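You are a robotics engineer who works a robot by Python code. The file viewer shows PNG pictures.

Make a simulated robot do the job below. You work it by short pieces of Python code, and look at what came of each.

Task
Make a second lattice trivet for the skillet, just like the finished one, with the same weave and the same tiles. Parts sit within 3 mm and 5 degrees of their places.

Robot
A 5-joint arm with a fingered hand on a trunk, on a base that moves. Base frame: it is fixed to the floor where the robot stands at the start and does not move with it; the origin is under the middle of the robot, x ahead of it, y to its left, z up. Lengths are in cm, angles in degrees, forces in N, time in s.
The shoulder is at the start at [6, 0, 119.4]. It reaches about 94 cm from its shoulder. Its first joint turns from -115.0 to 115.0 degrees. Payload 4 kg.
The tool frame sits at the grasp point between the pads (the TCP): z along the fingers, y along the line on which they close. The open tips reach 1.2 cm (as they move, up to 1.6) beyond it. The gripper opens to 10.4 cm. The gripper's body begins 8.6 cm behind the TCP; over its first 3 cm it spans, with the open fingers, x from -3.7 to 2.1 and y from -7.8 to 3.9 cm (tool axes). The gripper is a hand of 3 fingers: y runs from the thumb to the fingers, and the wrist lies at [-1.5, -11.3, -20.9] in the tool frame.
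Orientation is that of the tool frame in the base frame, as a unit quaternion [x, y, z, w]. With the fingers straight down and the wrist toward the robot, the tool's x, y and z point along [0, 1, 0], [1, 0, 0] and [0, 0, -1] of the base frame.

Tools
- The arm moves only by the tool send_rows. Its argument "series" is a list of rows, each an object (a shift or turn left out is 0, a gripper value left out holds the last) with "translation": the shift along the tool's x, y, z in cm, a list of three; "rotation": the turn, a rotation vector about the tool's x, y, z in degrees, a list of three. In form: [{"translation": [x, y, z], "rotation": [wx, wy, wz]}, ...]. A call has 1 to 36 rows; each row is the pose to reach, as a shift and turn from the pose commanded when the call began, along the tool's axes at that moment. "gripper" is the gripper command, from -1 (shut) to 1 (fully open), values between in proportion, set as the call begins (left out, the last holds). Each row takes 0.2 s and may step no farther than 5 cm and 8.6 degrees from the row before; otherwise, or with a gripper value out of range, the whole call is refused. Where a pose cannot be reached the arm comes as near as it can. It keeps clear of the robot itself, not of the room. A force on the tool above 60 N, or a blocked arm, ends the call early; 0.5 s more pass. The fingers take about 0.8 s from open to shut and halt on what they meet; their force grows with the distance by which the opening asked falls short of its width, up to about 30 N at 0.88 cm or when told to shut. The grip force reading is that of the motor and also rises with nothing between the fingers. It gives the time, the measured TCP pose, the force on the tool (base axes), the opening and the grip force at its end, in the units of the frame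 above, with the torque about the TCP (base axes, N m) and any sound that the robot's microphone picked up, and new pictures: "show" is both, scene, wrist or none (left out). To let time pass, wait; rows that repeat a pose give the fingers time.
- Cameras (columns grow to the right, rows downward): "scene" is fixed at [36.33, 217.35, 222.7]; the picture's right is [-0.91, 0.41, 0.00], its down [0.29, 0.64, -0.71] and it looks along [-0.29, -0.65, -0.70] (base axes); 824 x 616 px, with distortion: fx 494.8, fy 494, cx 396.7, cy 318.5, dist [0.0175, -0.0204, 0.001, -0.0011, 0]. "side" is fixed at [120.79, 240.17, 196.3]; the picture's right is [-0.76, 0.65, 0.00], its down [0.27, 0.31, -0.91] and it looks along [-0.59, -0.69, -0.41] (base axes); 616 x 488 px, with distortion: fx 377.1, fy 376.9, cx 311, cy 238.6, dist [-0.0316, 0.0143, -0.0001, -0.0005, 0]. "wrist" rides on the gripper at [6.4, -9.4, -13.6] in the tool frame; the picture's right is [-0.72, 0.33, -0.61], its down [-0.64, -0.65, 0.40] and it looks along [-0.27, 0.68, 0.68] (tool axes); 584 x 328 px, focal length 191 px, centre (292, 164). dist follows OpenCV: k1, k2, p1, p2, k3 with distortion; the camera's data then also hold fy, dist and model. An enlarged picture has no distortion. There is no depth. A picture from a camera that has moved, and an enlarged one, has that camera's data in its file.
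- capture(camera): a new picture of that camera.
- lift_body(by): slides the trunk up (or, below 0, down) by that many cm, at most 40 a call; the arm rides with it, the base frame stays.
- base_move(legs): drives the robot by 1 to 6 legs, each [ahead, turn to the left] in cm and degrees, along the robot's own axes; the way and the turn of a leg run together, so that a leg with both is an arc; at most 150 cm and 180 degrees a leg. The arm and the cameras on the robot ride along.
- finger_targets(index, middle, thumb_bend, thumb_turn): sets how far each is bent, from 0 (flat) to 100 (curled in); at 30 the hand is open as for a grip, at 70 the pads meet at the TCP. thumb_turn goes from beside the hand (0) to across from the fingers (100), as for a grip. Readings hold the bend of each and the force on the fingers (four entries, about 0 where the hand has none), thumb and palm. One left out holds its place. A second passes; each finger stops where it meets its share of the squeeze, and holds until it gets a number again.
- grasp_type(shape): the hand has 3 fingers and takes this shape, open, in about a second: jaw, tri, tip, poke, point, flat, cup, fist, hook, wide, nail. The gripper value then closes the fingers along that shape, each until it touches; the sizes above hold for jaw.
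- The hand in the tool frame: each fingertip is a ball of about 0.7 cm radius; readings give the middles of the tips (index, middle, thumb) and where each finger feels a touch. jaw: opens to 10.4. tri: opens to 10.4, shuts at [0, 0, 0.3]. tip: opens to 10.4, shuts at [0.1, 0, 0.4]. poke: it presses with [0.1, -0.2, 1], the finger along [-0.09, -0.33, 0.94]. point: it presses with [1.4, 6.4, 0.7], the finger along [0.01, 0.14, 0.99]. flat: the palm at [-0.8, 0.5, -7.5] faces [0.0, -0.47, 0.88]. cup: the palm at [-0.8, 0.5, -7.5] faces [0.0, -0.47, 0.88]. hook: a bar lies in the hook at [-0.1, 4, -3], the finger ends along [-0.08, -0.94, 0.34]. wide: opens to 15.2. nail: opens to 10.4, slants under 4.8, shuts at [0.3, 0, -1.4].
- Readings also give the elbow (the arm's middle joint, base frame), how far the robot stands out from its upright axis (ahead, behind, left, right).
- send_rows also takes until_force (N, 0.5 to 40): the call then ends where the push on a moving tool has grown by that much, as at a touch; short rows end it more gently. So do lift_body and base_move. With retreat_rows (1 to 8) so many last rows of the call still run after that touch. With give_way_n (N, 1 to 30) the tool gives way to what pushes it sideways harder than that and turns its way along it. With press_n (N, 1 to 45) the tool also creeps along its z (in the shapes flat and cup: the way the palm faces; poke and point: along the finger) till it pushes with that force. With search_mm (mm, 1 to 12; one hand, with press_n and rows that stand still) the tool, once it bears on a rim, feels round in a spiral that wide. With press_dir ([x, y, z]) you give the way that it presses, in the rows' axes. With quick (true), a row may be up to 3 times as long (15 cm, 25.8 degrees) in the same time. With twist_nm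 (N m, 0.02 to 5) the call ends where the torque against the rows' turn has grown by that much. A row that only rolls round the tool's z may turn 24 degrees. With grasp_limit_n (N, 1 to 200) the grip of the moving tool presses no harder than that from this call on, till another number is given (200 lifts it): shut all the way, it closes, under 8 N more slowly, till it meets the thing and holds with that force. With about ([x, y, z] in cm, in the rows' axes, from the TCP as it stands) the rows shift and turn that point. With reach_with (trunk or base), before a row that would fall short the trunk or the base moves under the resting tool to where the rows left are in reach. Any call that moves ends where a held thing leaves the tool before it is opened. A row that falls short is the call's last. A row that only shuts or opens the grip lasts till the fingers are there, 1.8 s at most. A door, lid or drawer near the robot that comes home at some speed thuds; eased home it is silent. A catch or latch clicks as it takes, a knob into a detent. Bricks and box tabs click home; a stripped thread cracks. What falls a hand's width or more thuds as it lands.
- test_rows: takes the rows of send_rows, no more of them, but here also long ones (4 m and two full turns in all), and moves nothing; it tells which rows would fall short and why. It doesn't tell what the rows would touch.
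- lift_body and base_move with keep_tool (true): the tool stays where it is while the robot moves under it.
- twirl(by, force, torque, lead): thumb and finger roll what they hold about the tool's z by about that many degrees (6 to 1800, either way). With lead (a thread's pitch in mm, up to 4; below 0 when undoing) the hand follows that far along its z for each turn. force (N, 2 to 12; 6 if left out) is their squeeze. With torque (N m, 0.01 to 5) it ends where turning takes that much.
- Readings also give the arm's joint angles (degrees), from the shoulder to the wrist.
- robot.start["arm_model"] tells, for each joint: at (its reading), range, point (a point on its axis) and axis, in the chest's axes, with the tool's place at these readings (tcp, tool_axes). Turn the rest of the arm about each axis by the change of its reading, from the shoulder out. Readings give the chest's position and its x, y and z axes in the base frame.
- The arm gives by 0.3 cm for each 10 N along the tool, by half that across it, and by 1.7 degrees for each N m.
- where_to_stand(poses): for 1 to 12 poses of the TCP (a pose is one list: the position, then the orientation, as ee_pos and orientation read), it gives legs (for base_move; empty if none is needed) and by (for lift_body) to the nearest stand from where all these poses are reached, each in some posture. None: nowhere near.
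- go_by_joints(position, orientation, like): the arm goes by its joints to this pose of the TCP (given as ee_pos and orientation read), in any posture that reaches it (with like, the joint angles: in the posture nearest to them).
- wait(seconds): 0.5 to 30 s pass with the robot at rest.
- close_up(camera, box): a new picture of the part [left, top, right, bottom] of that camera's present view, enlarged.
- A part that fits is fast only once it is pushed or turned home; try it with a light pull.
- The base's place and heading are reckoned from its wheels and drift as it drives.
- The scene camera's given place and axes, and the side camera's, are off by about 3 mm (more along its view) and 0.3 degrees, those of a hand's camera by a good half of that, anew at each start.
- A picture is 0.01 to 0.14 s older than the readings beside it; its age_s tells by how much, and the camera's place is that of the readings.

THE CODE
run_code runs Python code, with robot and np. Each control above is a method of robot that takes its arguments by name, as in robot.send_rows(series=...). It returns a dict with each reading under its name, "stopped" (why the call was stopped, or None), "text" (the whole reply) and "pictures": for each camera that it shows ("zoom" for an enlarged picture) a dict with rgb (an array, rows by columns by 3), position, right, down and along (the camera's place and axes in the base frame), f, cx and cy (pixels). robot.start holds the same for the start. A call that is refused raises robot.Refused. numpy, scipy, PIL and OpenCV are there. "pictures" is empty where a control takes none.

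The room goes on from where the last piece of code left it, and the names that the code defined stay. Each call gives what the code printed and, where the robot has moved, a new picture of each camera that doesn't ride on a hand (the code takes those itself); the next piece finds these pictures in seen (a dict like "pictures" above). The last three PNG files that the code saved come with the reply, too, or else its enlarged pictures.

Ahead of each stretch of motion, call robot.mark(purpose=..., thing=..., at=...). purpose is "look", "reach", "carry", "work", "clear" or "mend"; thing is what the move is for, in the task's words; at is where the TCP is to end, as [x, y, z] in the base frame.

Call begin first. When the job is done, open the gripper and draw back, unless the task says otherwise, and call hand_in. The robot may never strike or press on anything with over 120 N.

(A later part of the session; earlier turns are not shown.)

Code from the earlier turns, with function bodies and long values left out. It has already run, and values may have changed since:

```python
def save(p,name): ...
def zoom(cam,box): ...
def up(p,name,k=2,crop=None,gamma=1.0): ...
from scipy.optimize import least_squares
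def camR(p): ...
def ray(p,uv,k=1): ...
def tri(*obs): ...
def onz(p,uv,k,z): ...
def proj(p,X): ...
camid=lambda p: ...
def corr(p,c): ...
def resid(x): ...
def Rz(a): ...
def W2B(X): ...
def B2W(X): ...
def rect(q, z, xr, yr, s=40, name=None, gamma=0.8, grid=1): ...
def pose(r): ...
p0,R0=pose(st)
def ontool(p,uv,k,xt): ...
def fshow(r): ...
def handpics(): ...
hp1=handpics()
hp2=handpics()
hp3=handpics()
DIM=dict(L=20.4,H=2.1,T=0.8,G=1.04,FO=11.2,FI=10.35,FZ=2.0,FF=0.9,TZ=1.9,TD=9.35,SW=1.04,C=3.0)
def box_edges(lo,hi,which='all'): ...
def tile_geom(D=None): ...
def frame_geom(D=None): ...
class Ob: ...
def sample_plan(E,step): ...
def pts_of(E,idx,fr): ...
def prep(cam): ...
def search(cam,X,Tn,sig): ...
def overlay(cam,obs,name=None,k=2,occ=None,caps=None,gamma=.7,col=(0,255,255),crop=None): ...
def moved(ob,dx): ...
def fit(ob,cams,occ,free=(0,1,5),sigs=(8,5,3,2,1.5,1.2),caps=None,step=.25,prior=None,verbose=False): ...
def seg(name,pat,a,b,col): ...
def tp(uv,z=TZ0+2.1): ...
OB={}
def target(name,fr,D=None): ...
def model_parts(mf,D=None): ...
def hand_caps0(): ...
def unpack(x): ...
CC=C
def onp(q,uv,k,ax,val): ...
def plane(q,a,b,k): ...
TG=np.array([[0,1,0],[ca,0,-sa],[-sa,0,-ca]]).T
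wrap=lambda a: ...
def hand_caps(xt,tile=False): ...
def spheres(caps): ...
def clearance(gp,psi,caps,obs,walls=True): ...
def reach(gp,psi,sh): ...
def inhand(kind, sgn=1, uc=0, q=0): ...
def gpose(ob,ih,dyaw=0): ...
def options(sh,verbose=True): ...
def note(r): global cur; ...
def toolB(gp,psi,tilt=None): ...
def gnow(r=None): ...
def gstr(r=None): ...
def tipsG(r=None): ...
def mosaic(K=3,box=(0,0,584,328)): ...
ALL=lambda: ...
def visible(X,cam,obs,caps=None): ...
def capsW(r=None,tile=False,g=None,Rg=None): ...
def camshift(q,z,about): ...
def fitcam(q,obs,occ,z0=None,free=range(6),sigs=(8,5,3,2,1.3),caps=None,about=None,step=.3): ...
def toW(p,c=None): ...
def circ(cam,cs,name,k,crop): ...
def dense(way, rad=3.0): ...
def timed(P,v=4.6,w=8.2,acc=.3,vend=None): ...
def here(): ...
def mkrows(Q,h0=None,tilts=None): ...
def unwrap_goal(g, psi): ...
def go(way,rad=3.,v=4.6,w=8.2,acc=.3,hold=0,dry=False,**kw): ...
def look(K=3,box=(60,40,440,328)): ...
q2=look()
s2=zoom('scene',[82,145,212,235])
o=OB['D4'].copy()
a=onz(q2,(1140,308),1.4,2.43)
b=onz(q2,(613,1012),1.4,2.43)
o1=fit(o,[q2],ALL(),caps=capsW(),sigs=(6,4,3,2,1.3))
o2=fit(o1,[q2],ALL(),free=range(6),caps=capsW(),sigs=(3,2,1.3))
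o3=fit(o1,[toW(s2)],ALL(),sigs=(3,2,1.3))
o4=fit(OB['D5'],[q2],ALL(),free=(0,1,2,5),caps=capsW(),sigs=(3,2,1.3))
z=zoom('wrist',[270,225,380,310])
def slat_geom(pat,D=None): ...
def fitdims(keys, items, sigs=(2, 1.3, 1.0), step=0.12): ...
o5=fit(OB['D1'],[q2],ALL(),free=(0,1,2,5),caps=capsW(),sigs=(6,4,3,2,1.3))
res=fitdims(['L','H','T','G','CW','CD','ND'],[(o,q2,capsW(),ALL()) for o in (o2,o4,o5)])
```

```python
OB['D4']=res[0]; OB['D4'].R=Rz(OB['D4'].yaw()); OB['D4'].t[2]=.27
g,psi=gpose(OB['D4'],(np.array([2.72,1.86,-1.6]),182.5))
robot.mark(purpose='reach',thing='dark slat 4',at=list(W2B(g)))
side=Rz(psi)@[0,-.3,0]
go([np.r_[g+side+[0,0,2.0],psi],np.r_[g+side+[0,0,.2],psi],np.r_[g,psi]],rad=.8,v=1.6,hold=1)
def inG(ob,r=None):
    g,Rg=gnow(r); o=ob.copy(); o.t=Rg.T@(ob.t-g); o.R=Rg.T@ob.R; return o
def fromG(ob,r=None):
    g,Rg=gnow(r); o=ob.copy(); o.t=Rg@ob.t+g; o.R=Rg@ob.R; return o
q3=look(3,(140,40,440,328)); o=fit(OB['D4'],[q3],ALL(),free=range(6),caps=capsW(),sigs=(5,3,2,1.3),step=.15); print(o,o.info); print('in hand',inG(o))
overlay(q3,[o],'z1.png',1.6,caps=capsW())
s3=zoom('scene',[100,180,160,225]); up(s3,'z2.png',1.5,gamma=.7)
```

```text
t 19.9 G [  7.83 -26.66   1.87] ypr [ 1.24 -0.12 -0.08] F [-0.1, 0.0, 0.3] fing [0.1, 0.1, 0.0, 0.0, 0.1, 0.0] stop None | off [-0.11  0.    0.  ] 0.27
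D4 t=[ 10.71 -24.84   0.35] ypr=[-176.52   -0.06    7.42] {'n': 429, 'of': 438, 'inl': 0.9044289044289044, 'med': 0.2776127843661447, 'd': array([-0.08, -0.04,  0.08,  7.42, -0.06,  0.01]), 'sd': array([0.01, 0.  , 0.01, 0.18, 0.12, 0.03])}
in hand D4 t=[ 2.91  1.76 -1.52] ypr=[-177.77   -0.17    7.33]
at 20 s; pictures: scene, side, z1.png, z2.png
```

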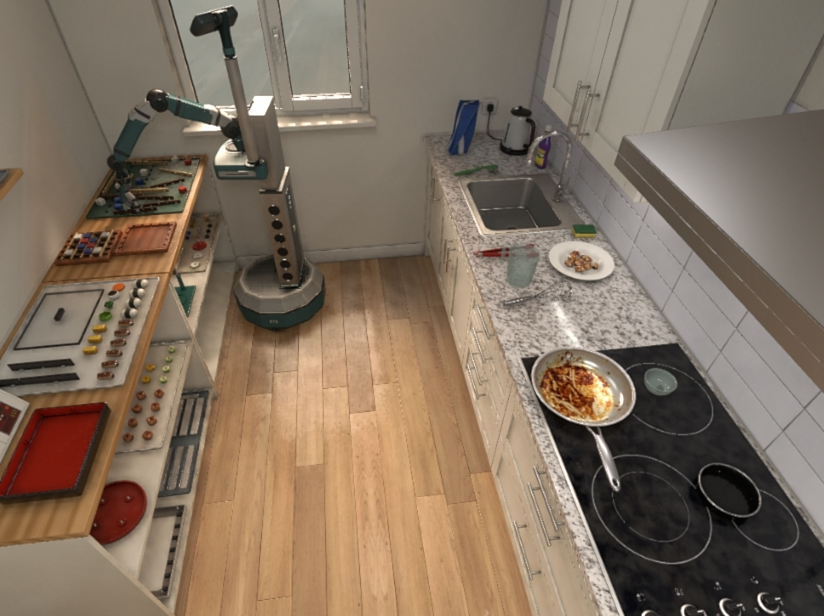

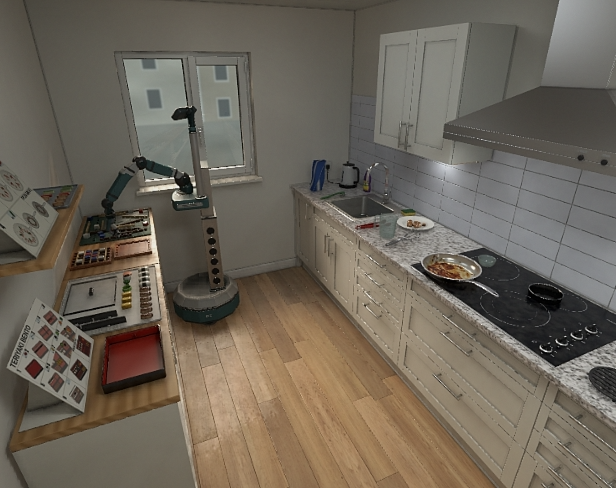

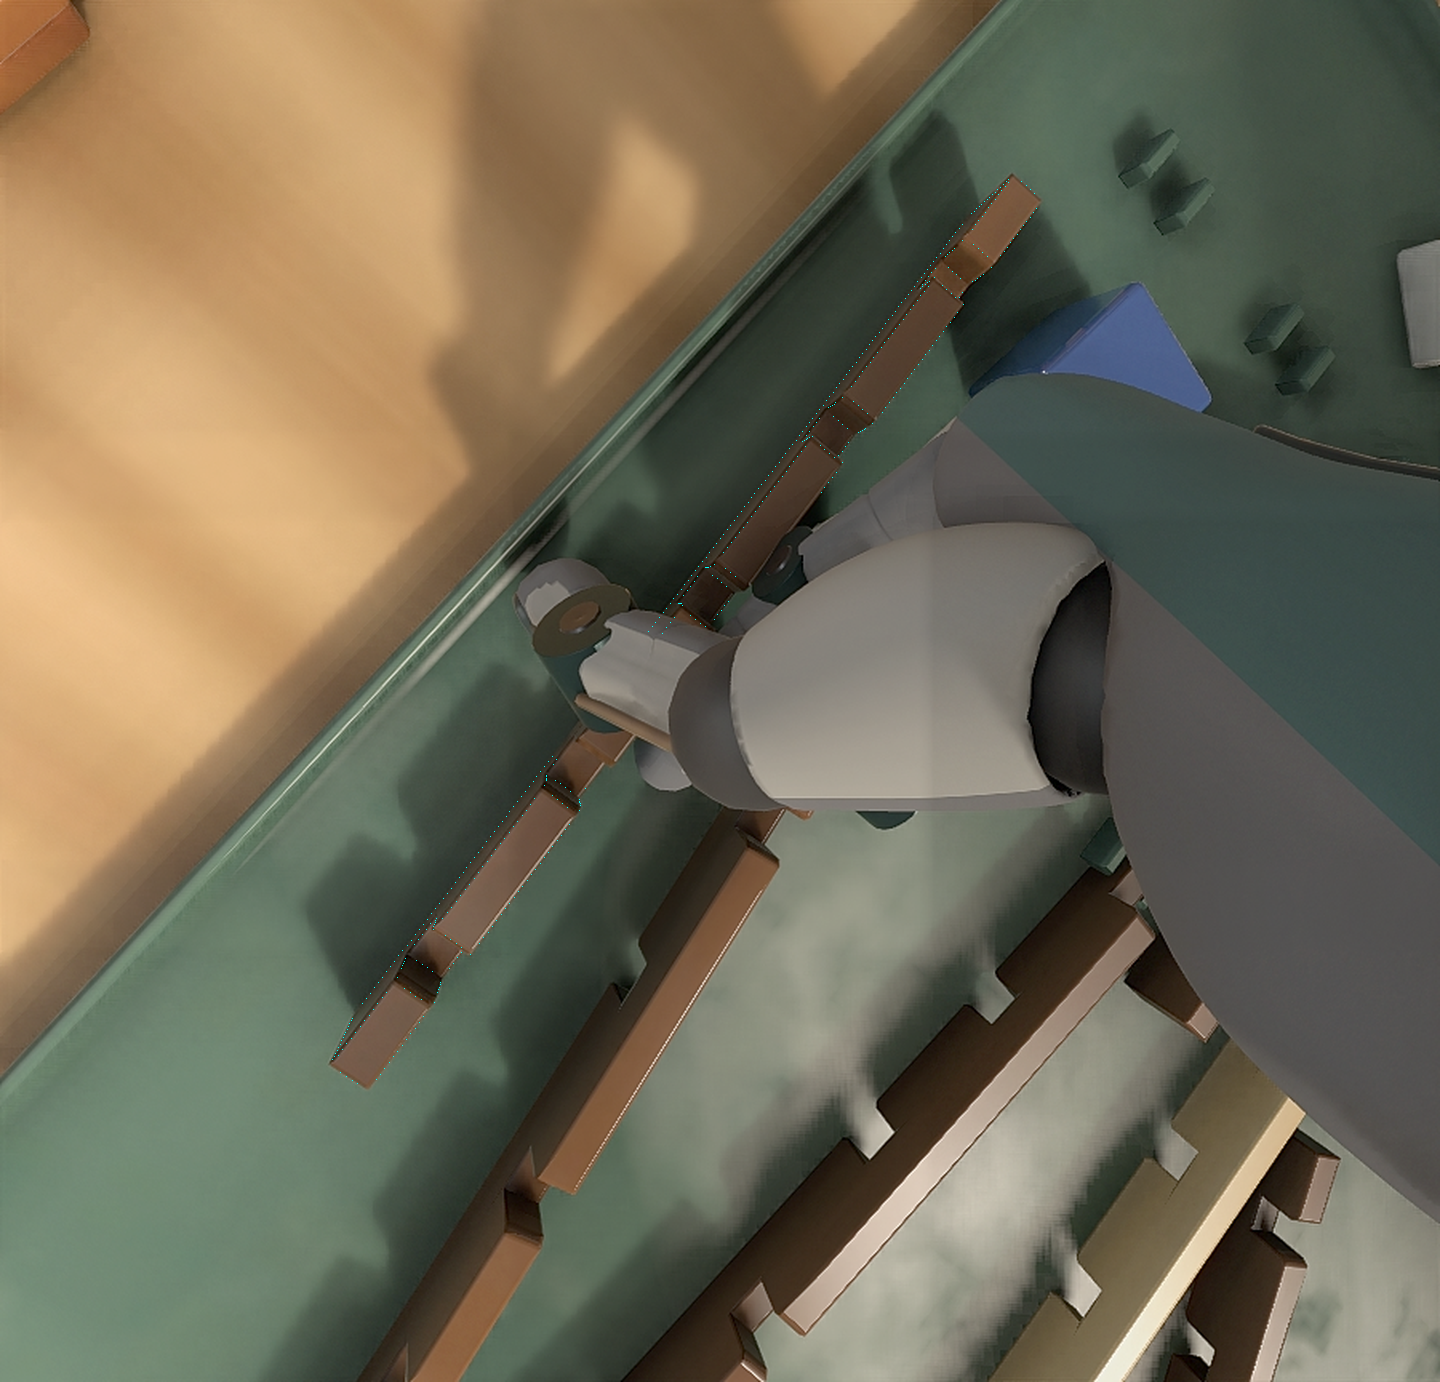

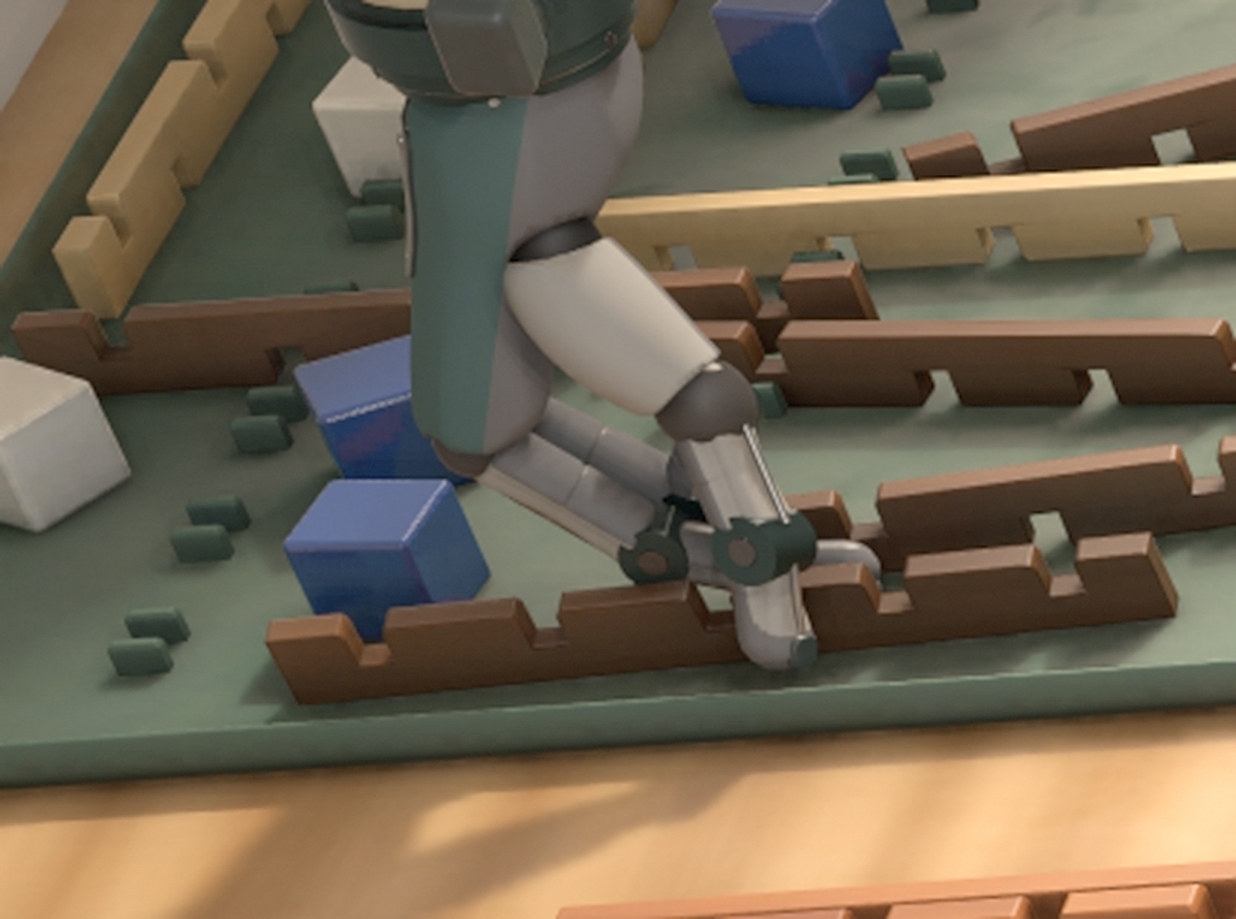

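```python
ob=OB['D4'].copy(); ob.t[:2]=[10.70,-24.79]
g,psi=gpose(ob,(np.array([2.72,2.08,-1.6]),187.))
go([np.r_[g,psi]],v=1,w=3,hold=1)
robot.mark(purpose='reach',thing='dark slat 4',at=list(W2B(g)))
q3=look(3,(140,40,440,328)); o=fit(OB['D4'],[q3],ALL(),free=range(6),caps=capsW(),sigs=(5,3,2,1.3),step=.15); print(o,o.info); print('in hand',inG(o))
note(robot.finger_targets(thumb_turn=76)); print(gstr(),cur['bend'],tipsG())
note(robot.wait(seconds=.8)); print(gstr(),cur['bend'],tipsG()); print(cur['text'])
q4=look(3,(140,40,440,328)); o4=fit(o,[q4],ALL(),free=range(6),caps=capsW(),sigs=(8,5,3,2,1.3),step=.15); print(o4,o4.info); print('in hand',inG(o4))
overlay(q4,[o4],'z1.png',1.6,caps=capsW())
```

```text
t 21.5 G [  7.87 -26.72   1.77] ypr [-3.62 -0.05  0.01] F [0.3, 0.5, -0.3] fing [0.0, 0.0, 0.1, 0.0, 0.0, 0.0] stop None | off [ 0.01 -0.02 -0.1 ] -0.09
D4 t=[ 10.75 -24.73   0.32] ypr=[-176.47   -0.14   -1.05] {'n': 431, 'of': 448, 'inl': 0.9350348027842227, 'med': 0.27182355552873577, 'd': array([-0.13,  0.  ,  0.05, -1.05, -0.14,  0.06]), 'sd': array([0.01, 0.  , 0.01, 0.19, 0.13, 0.04])}
in hand D4 t=[ 2.75  2.16 -1.45] ypr=[-172.85   -0.19   -1.05]
t 22.9 G [  7.87 -26.73   1.77] ypr [-3.62 -0.05  0.01] F [-0.1, 0.6, 0.6] fing [0.4, 0.0, 0.1, 0.0, 0.4, 0.1] stop None [73.0, 100.0, 80.0, 83.0] [[-0.    0.5  -0.1 ]
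 [ 3.01 -0.99  5.07]
 [ 0.5   2.86  0.25]]
t 23.7 G [  7.87 -26.73   1.77] ypr [-3.52  0.19 -0.08] F [0.5, 0.0, 0.4] fing [2.0, 0.0, 0.0, 0.0, 2.0, 0.0] stop None [73.0, 100.0, 80.0, 83.0] [[ 0.03  0.63 -0.06]
 [ 3.01 -0.99  5.07]
 [ 0.94  2.88  0.04]]
t: 23.7
ee_pos: [66.84, -31.53, 89.69]
orientation: [0.771, 0.551, -0.186, -0.259]
ft_force: [0.5, 0.0, 0.4]
mean force: [-0.43, 0.35, 0.32]
ft_torque: [-0.02, -0.02, -0.01]
grip_width: 1.01
grasp_force: 1.9
shape: fingers
bend: [73.0, 100.0, 80.0, 83.0]
finger forces: [2.0, 0.0, 0.0, 0.0, 2.0, 0.0]
fingertips: [[0.63, 0.06, 0.03], [-0.99, -0.65, -5.86], [2.88, 0.73, -0.6]]
touch: [[1.47, 1.14, -1.46], -, [2.13, 0.47, -1.02]]
joint angles: [-26.0, 52.2, 0.0, 86.0, 0.0, 41.8, 22.5]
elbow: [43.2, -35.54, 136.96]
trunk travel left (down, up): [-70.7, 28.3]
robot x, y, heading: [8.48, -35.18, -22.6]
stands out: [61.7, 28.6, 33.9, 32.6]
chest position: [8.72, -35.17, 119.48]
chest axes: [[0.9234, -0.3838, -0.0001], [0.3838, 0.9234, -0.0002], [0.0001, 0.0001, 1.0]]
D4 t=[ 10.7  -24.44   0.42] ypr=[-173.86   -0.01  -11.17] {'n': 437, 'of': 449, 'inl': 0.8993135011441648, 'med': 0.38656426362910035, 'd': array([  0.02,  -0.13,   0.08, -10.11,  -0.15,   2.62]), 'sd': array([0.01, 0.  , 0.01, 0.21, 0.12, 0.05])}
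in hand D4 t=[ 2.69  2.46 -1.34] ypr=[-170.34    0.19  -11.22]
at 24 s; pictures: scene, side, z1.png
```

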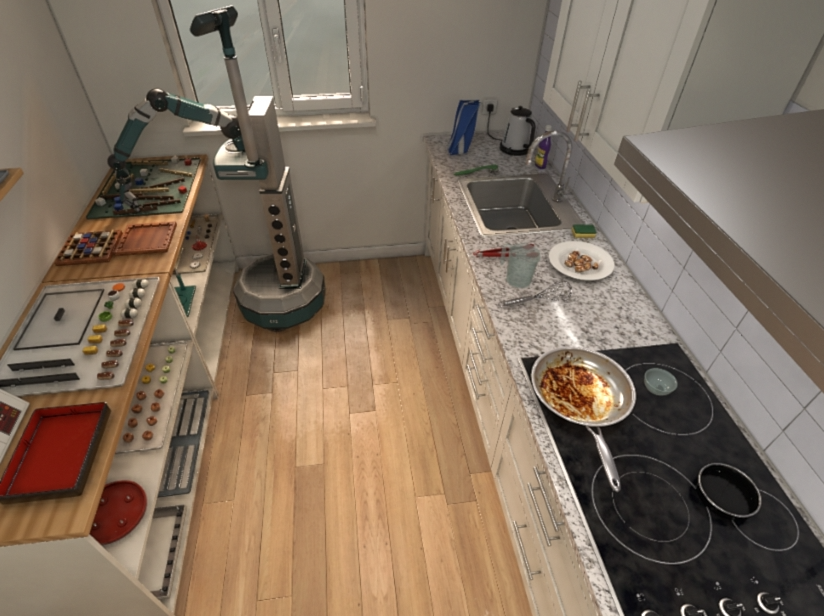

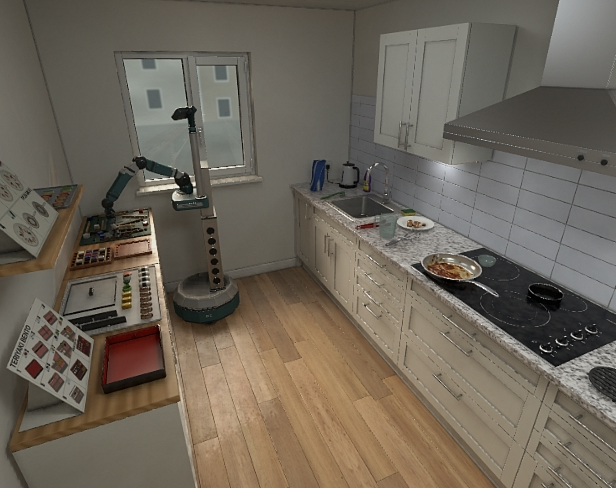

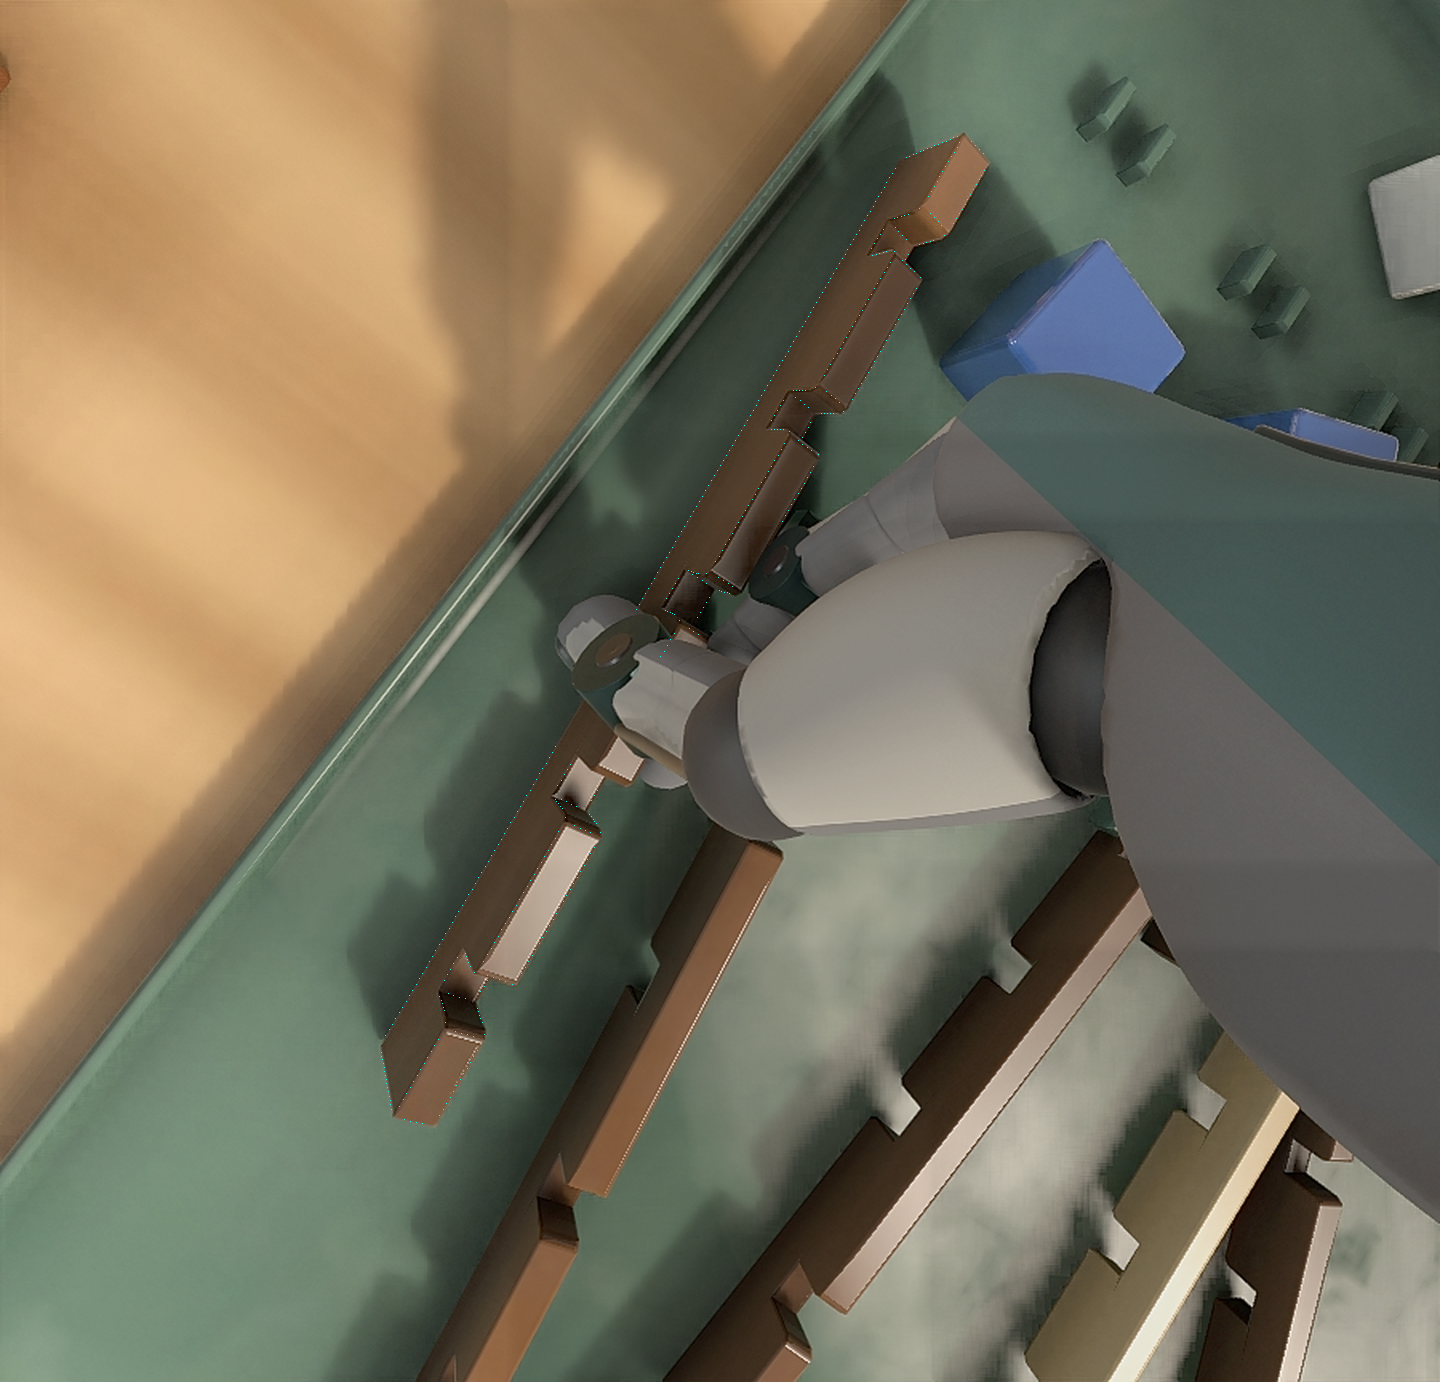

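```python
s4=zoom('scene',[108,183,148,213]); up(s4,'z1.png',1.5,gamma=.6)
d4=zoom('side',[94,212,126,238]); up(d4,'z2.png',2,gamma=.6)
w4=zoom('wrist',[240,140,345,222]); up(w4,'z3.png',2.5,gamma=.6)
```

```text
at 24 s; pictures: z1.png, z2.png, z3.png
```

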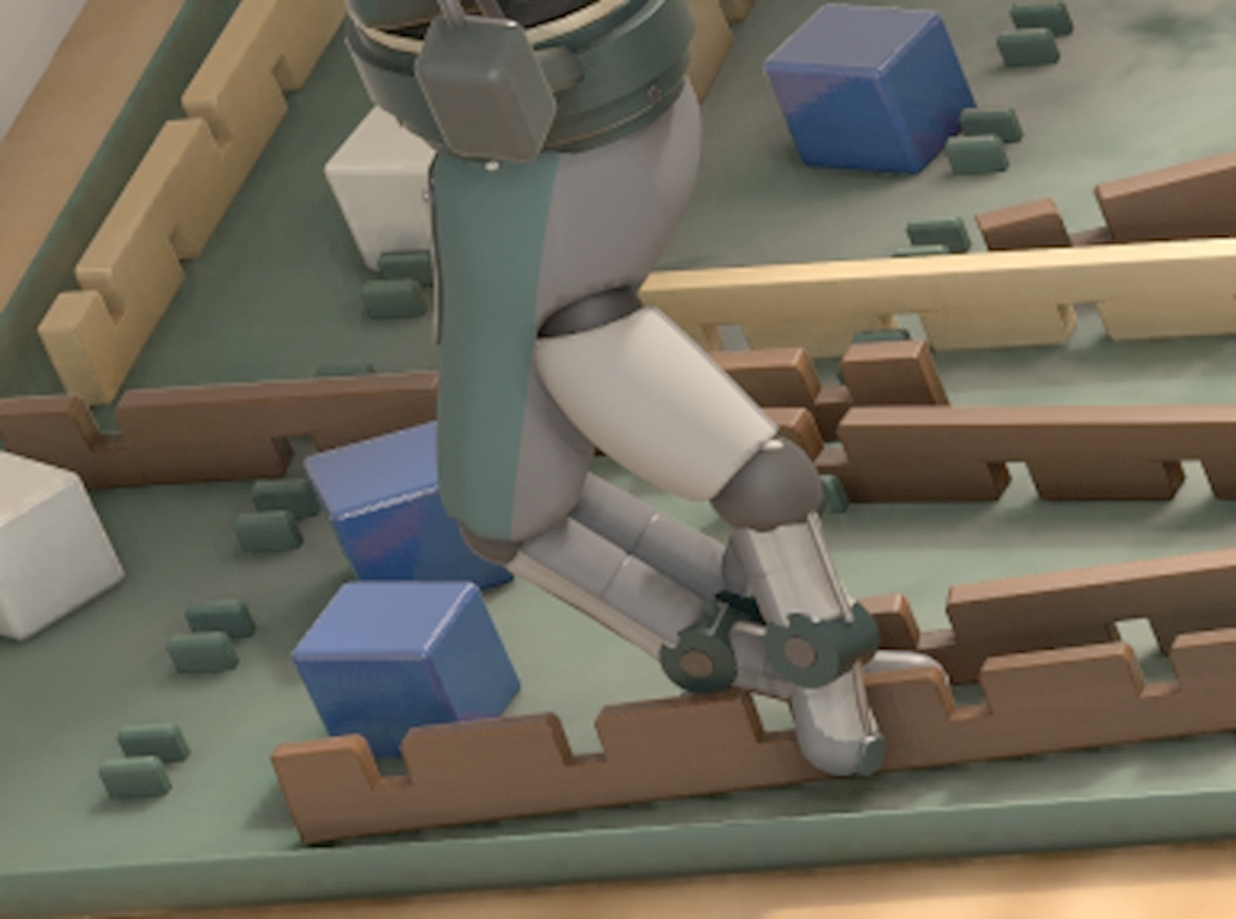

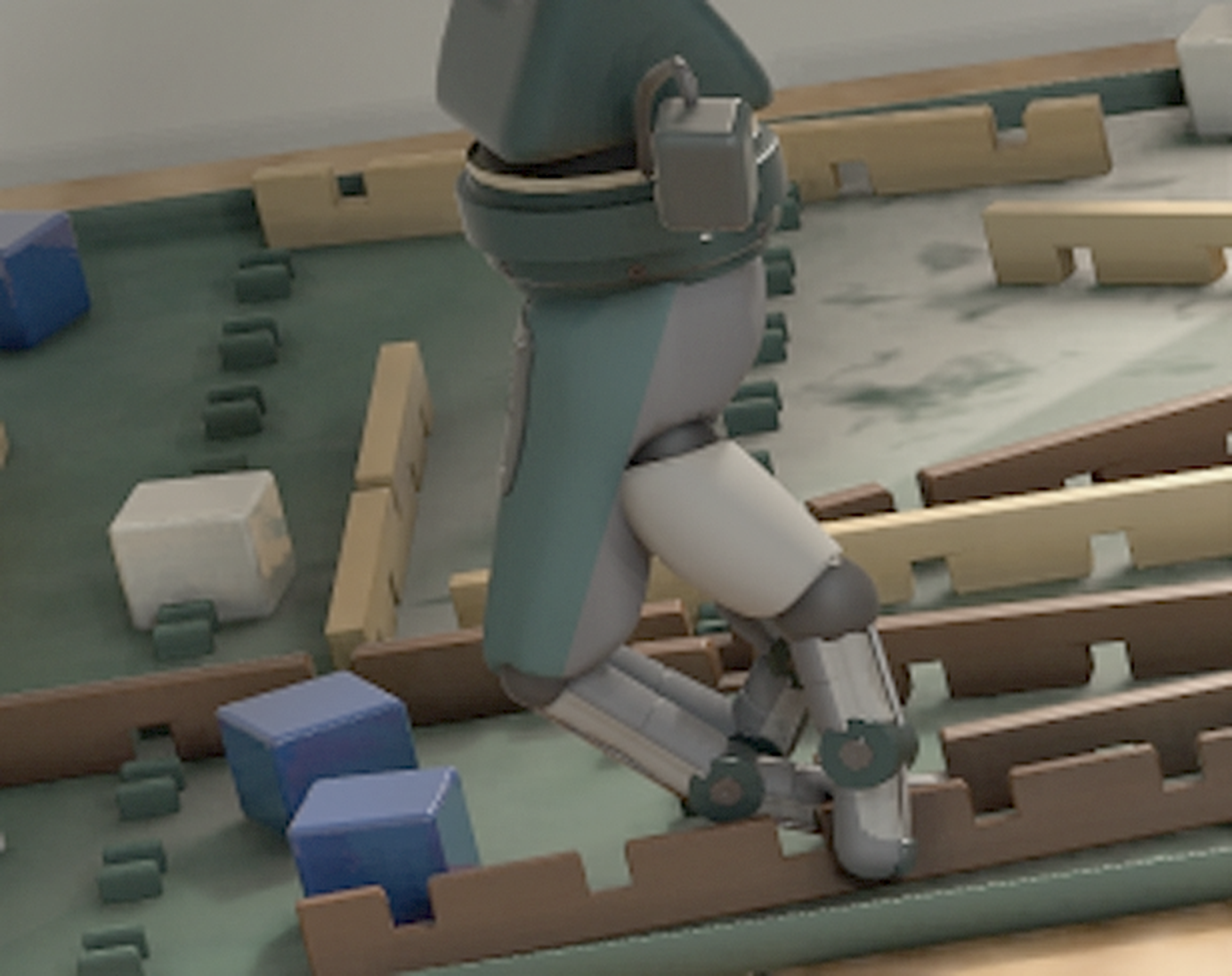

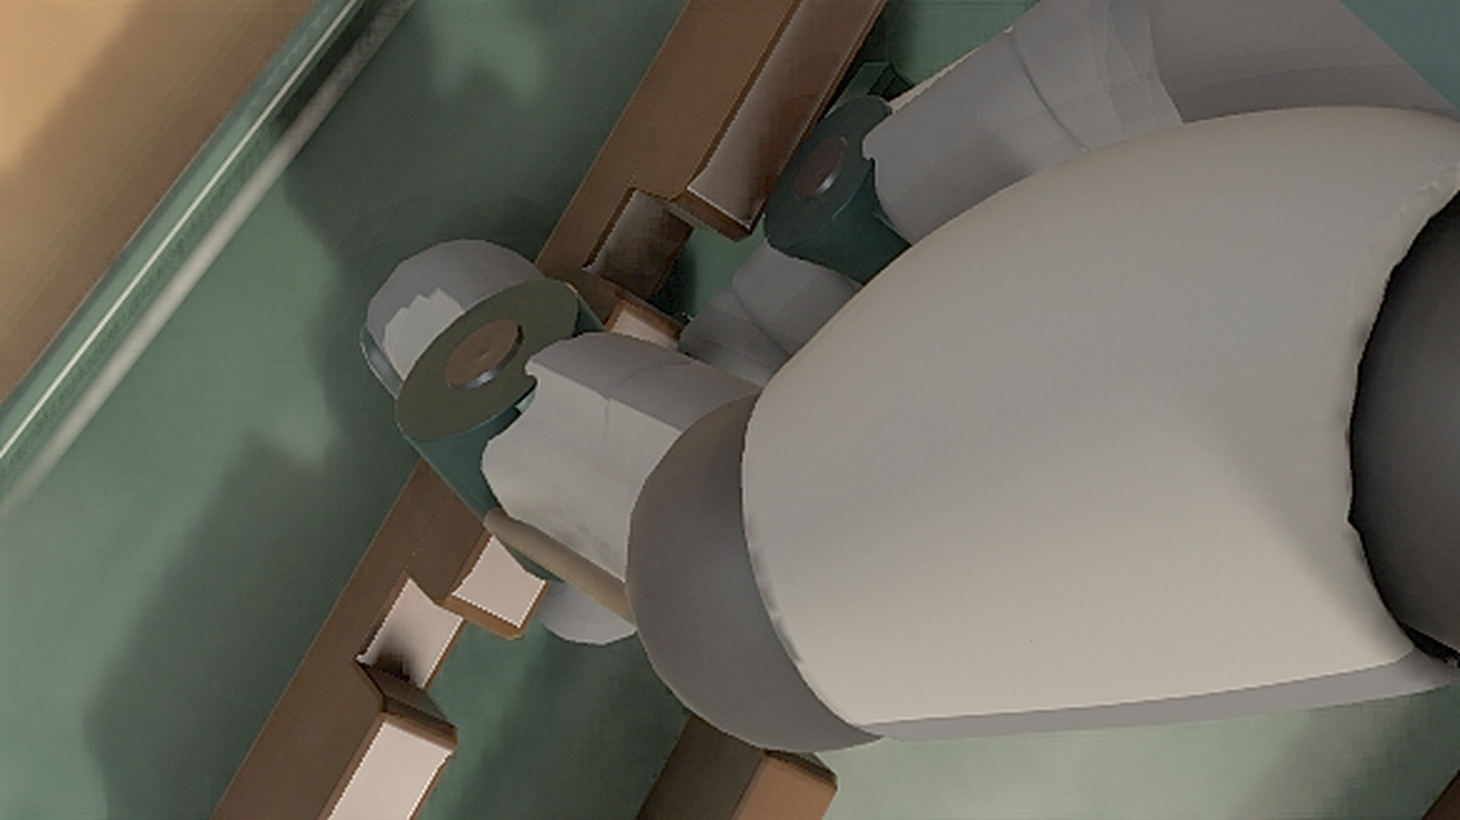

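```python
g,Rg=gnow(); toG=lambda X:Rg.T@(X-g)
S4,D4_,W4=toW(s4),toW(d4),toW(w4)
for n,a,b,c in (('tIP disc',(800,652),(851,755),(484,355)),('tMCP',(767,485),(826,597),(790,570)),('ttip',(835,735),(872,840),(468,340)),('iPIP disc',(696,663),(723,791),(820,168))):
    X,e=tri((S4,a,1.5),(D4_,b,2),(W4,c,2.5)); print(n,toG(X),e)
# earlier poses, in G
def toG0(X): return TG@(R0.T@(X-p0))
def cc(p): return corr(p,CC[camid(p)]) if camid(p)!='w' else p
for nm,hp,pts in (('55,97',hp1,dict(disc=((547,522),(1388-924,461),(447,432)),mcp=((550,405),(1381-924,366),(568,440)),tip=((537,578),(1392-924,503),(435,436)))),
                  ('70,60',hp2,dict(disc=((466,523),(1308-924,472),(407,312)),mcp=((503,424),(1336-924,380),(530,357)),tip=((447,598),(1303-924,527),(379,311)))),
                  ('79,80',hp3,dict(disc=((439,523),(1295-924,462),(453,303)),mcp=((490,420),(1330-924,372),(565,355)),tip=((393,576),(1272-924,498),(446,290))))):
    for k,(a,b,c) in pts.items():
        X,e=tri((cc(hp[0]),a,1.5),(cc(hp[1]),b,1),(hp[2],c,2)); print(nm,k,toG0(X),e)
```

```text
tIP disc [1.   3.28 2.35] [0.06 0.04 0.03]
tMCP [1.06 1.6  5.54] [0.09 0.07 0.1 ]
ttip [1.07 3.03 0.13] [0.01 0.01 0.01]
iPIP disc [4.01 1.88 1.37] [0.04 0.01 0.03]
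55,97 disc [-1.8   1.04  3.23] [0.04 0.04 0.05]
55,97 mcp [-0.06  0.05  6.07] [0.12 0.15 0.12]
55,97 tip [-2.39  0.49  1.27] [0.05 0.06 0.02]
70,60 disc [-0.12  3.65  2.87] [0.09 0.1  0.03]
70,60 mcp [0.74 1.52 5.4 ] [0.11 0.06 0.13]
70,60 tip [-0.74  3.79  0.59] [0.03 0.03 0.01]
79,80 disc [0.65 2.7  2.06] [0.04 0.07 0.07]
79,80 mcp [1.22 0.73 4.97] [0.17 0.1  0.19]
79,80 tip [ 0.91  2.54 -0.19] [0.07 0.04 0.03]
at 24 s; pictures: none, as the robot has not moved
```

```python
robot.mark(purpose='mend',thing='dark slat 4',at=cur['ee_pos'])
note(robot.finger_targets(thumb_bend=85,thumb_turn=54,index=78)); print(gstr(),cur['bend'],tipsG())
h=here(); go([np.r_[h[:3]+Rz(h[3]+9)@[2.6,-.25,0],h[3]]],v=1.2,hold=2); print(cur['bend'],tipsG())
q5=look(3,(140,40,440,328)); o5=fit(o,[q5],ALL(),free=range(6),caps=capsW(),sigs=(10,8,5,3,2,1.3),step=.15); print(o5,o5.info); print('in hand',inG(o5))
overlay(q5,[o5],'z3.png',1.6,caps=capsW())
s4=zoom('scene',[104,183,144,213]); up(s4,'z1.png',1.5,gamma=.6)
d4=zoom('side',[92,212,124,238]); up(d4,'z2.png',2,gamma=.6)
```

```text
t 24.8 G [  8.   -26.66   1.86] ypr [-3.72 -0.3   0.11] F [-0.2, -1.6, 4.3] fing [7.3, 0.1, 0.0, 0.0, 2.7, 0.1] stop None [73.0, 100.0, 94.0, 91.0] [[ 0.02  0.52  0.12]
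 [ 3.01 -0.99  5.07]
 [ 2.21  2.56 -0.01]]
t 25.7 G [  8.35 -26.69   1.83] ypr [-3.61  0.1  -0.01] F [-0.2, -0.3, -0.3] fing [0.0, 0.0, 0.0, 0.0, 0.0, 0.0] stop stopped in row 3: the held thing left the tool; the commanded pose is now the measured one | off [-2.26 -0.02 -0.03] 0.11
[72.0, 100.0, 91.0, 65.0] [[ 0.3   0.6  -0.26]
 [ 3.01 -0.99  5.07]
 [ 2.68  4.57  0.52]]
D4 t=[ 11.22 -24.92   0.38] ypr=[-179.36   -0.12   -1.02] {'n': 398, 'of': 442, 'inl': 0.9321608040201005, 'med': 0.2940899851594408, 'd': array([-0.45,  0.21,  0.07,  0.03,  0.07, -2.88]), 'sd': array([0.01, 0.01, 0.02, 0.2 , 0.19, 0.05])}
in hand D4 t=[ 2.75  1.95 -1.44] ypr=[-175.75   -0.02   -1.02]
at 26 s; pictures: scene, side, z3.png, z1.png, z2.png
```

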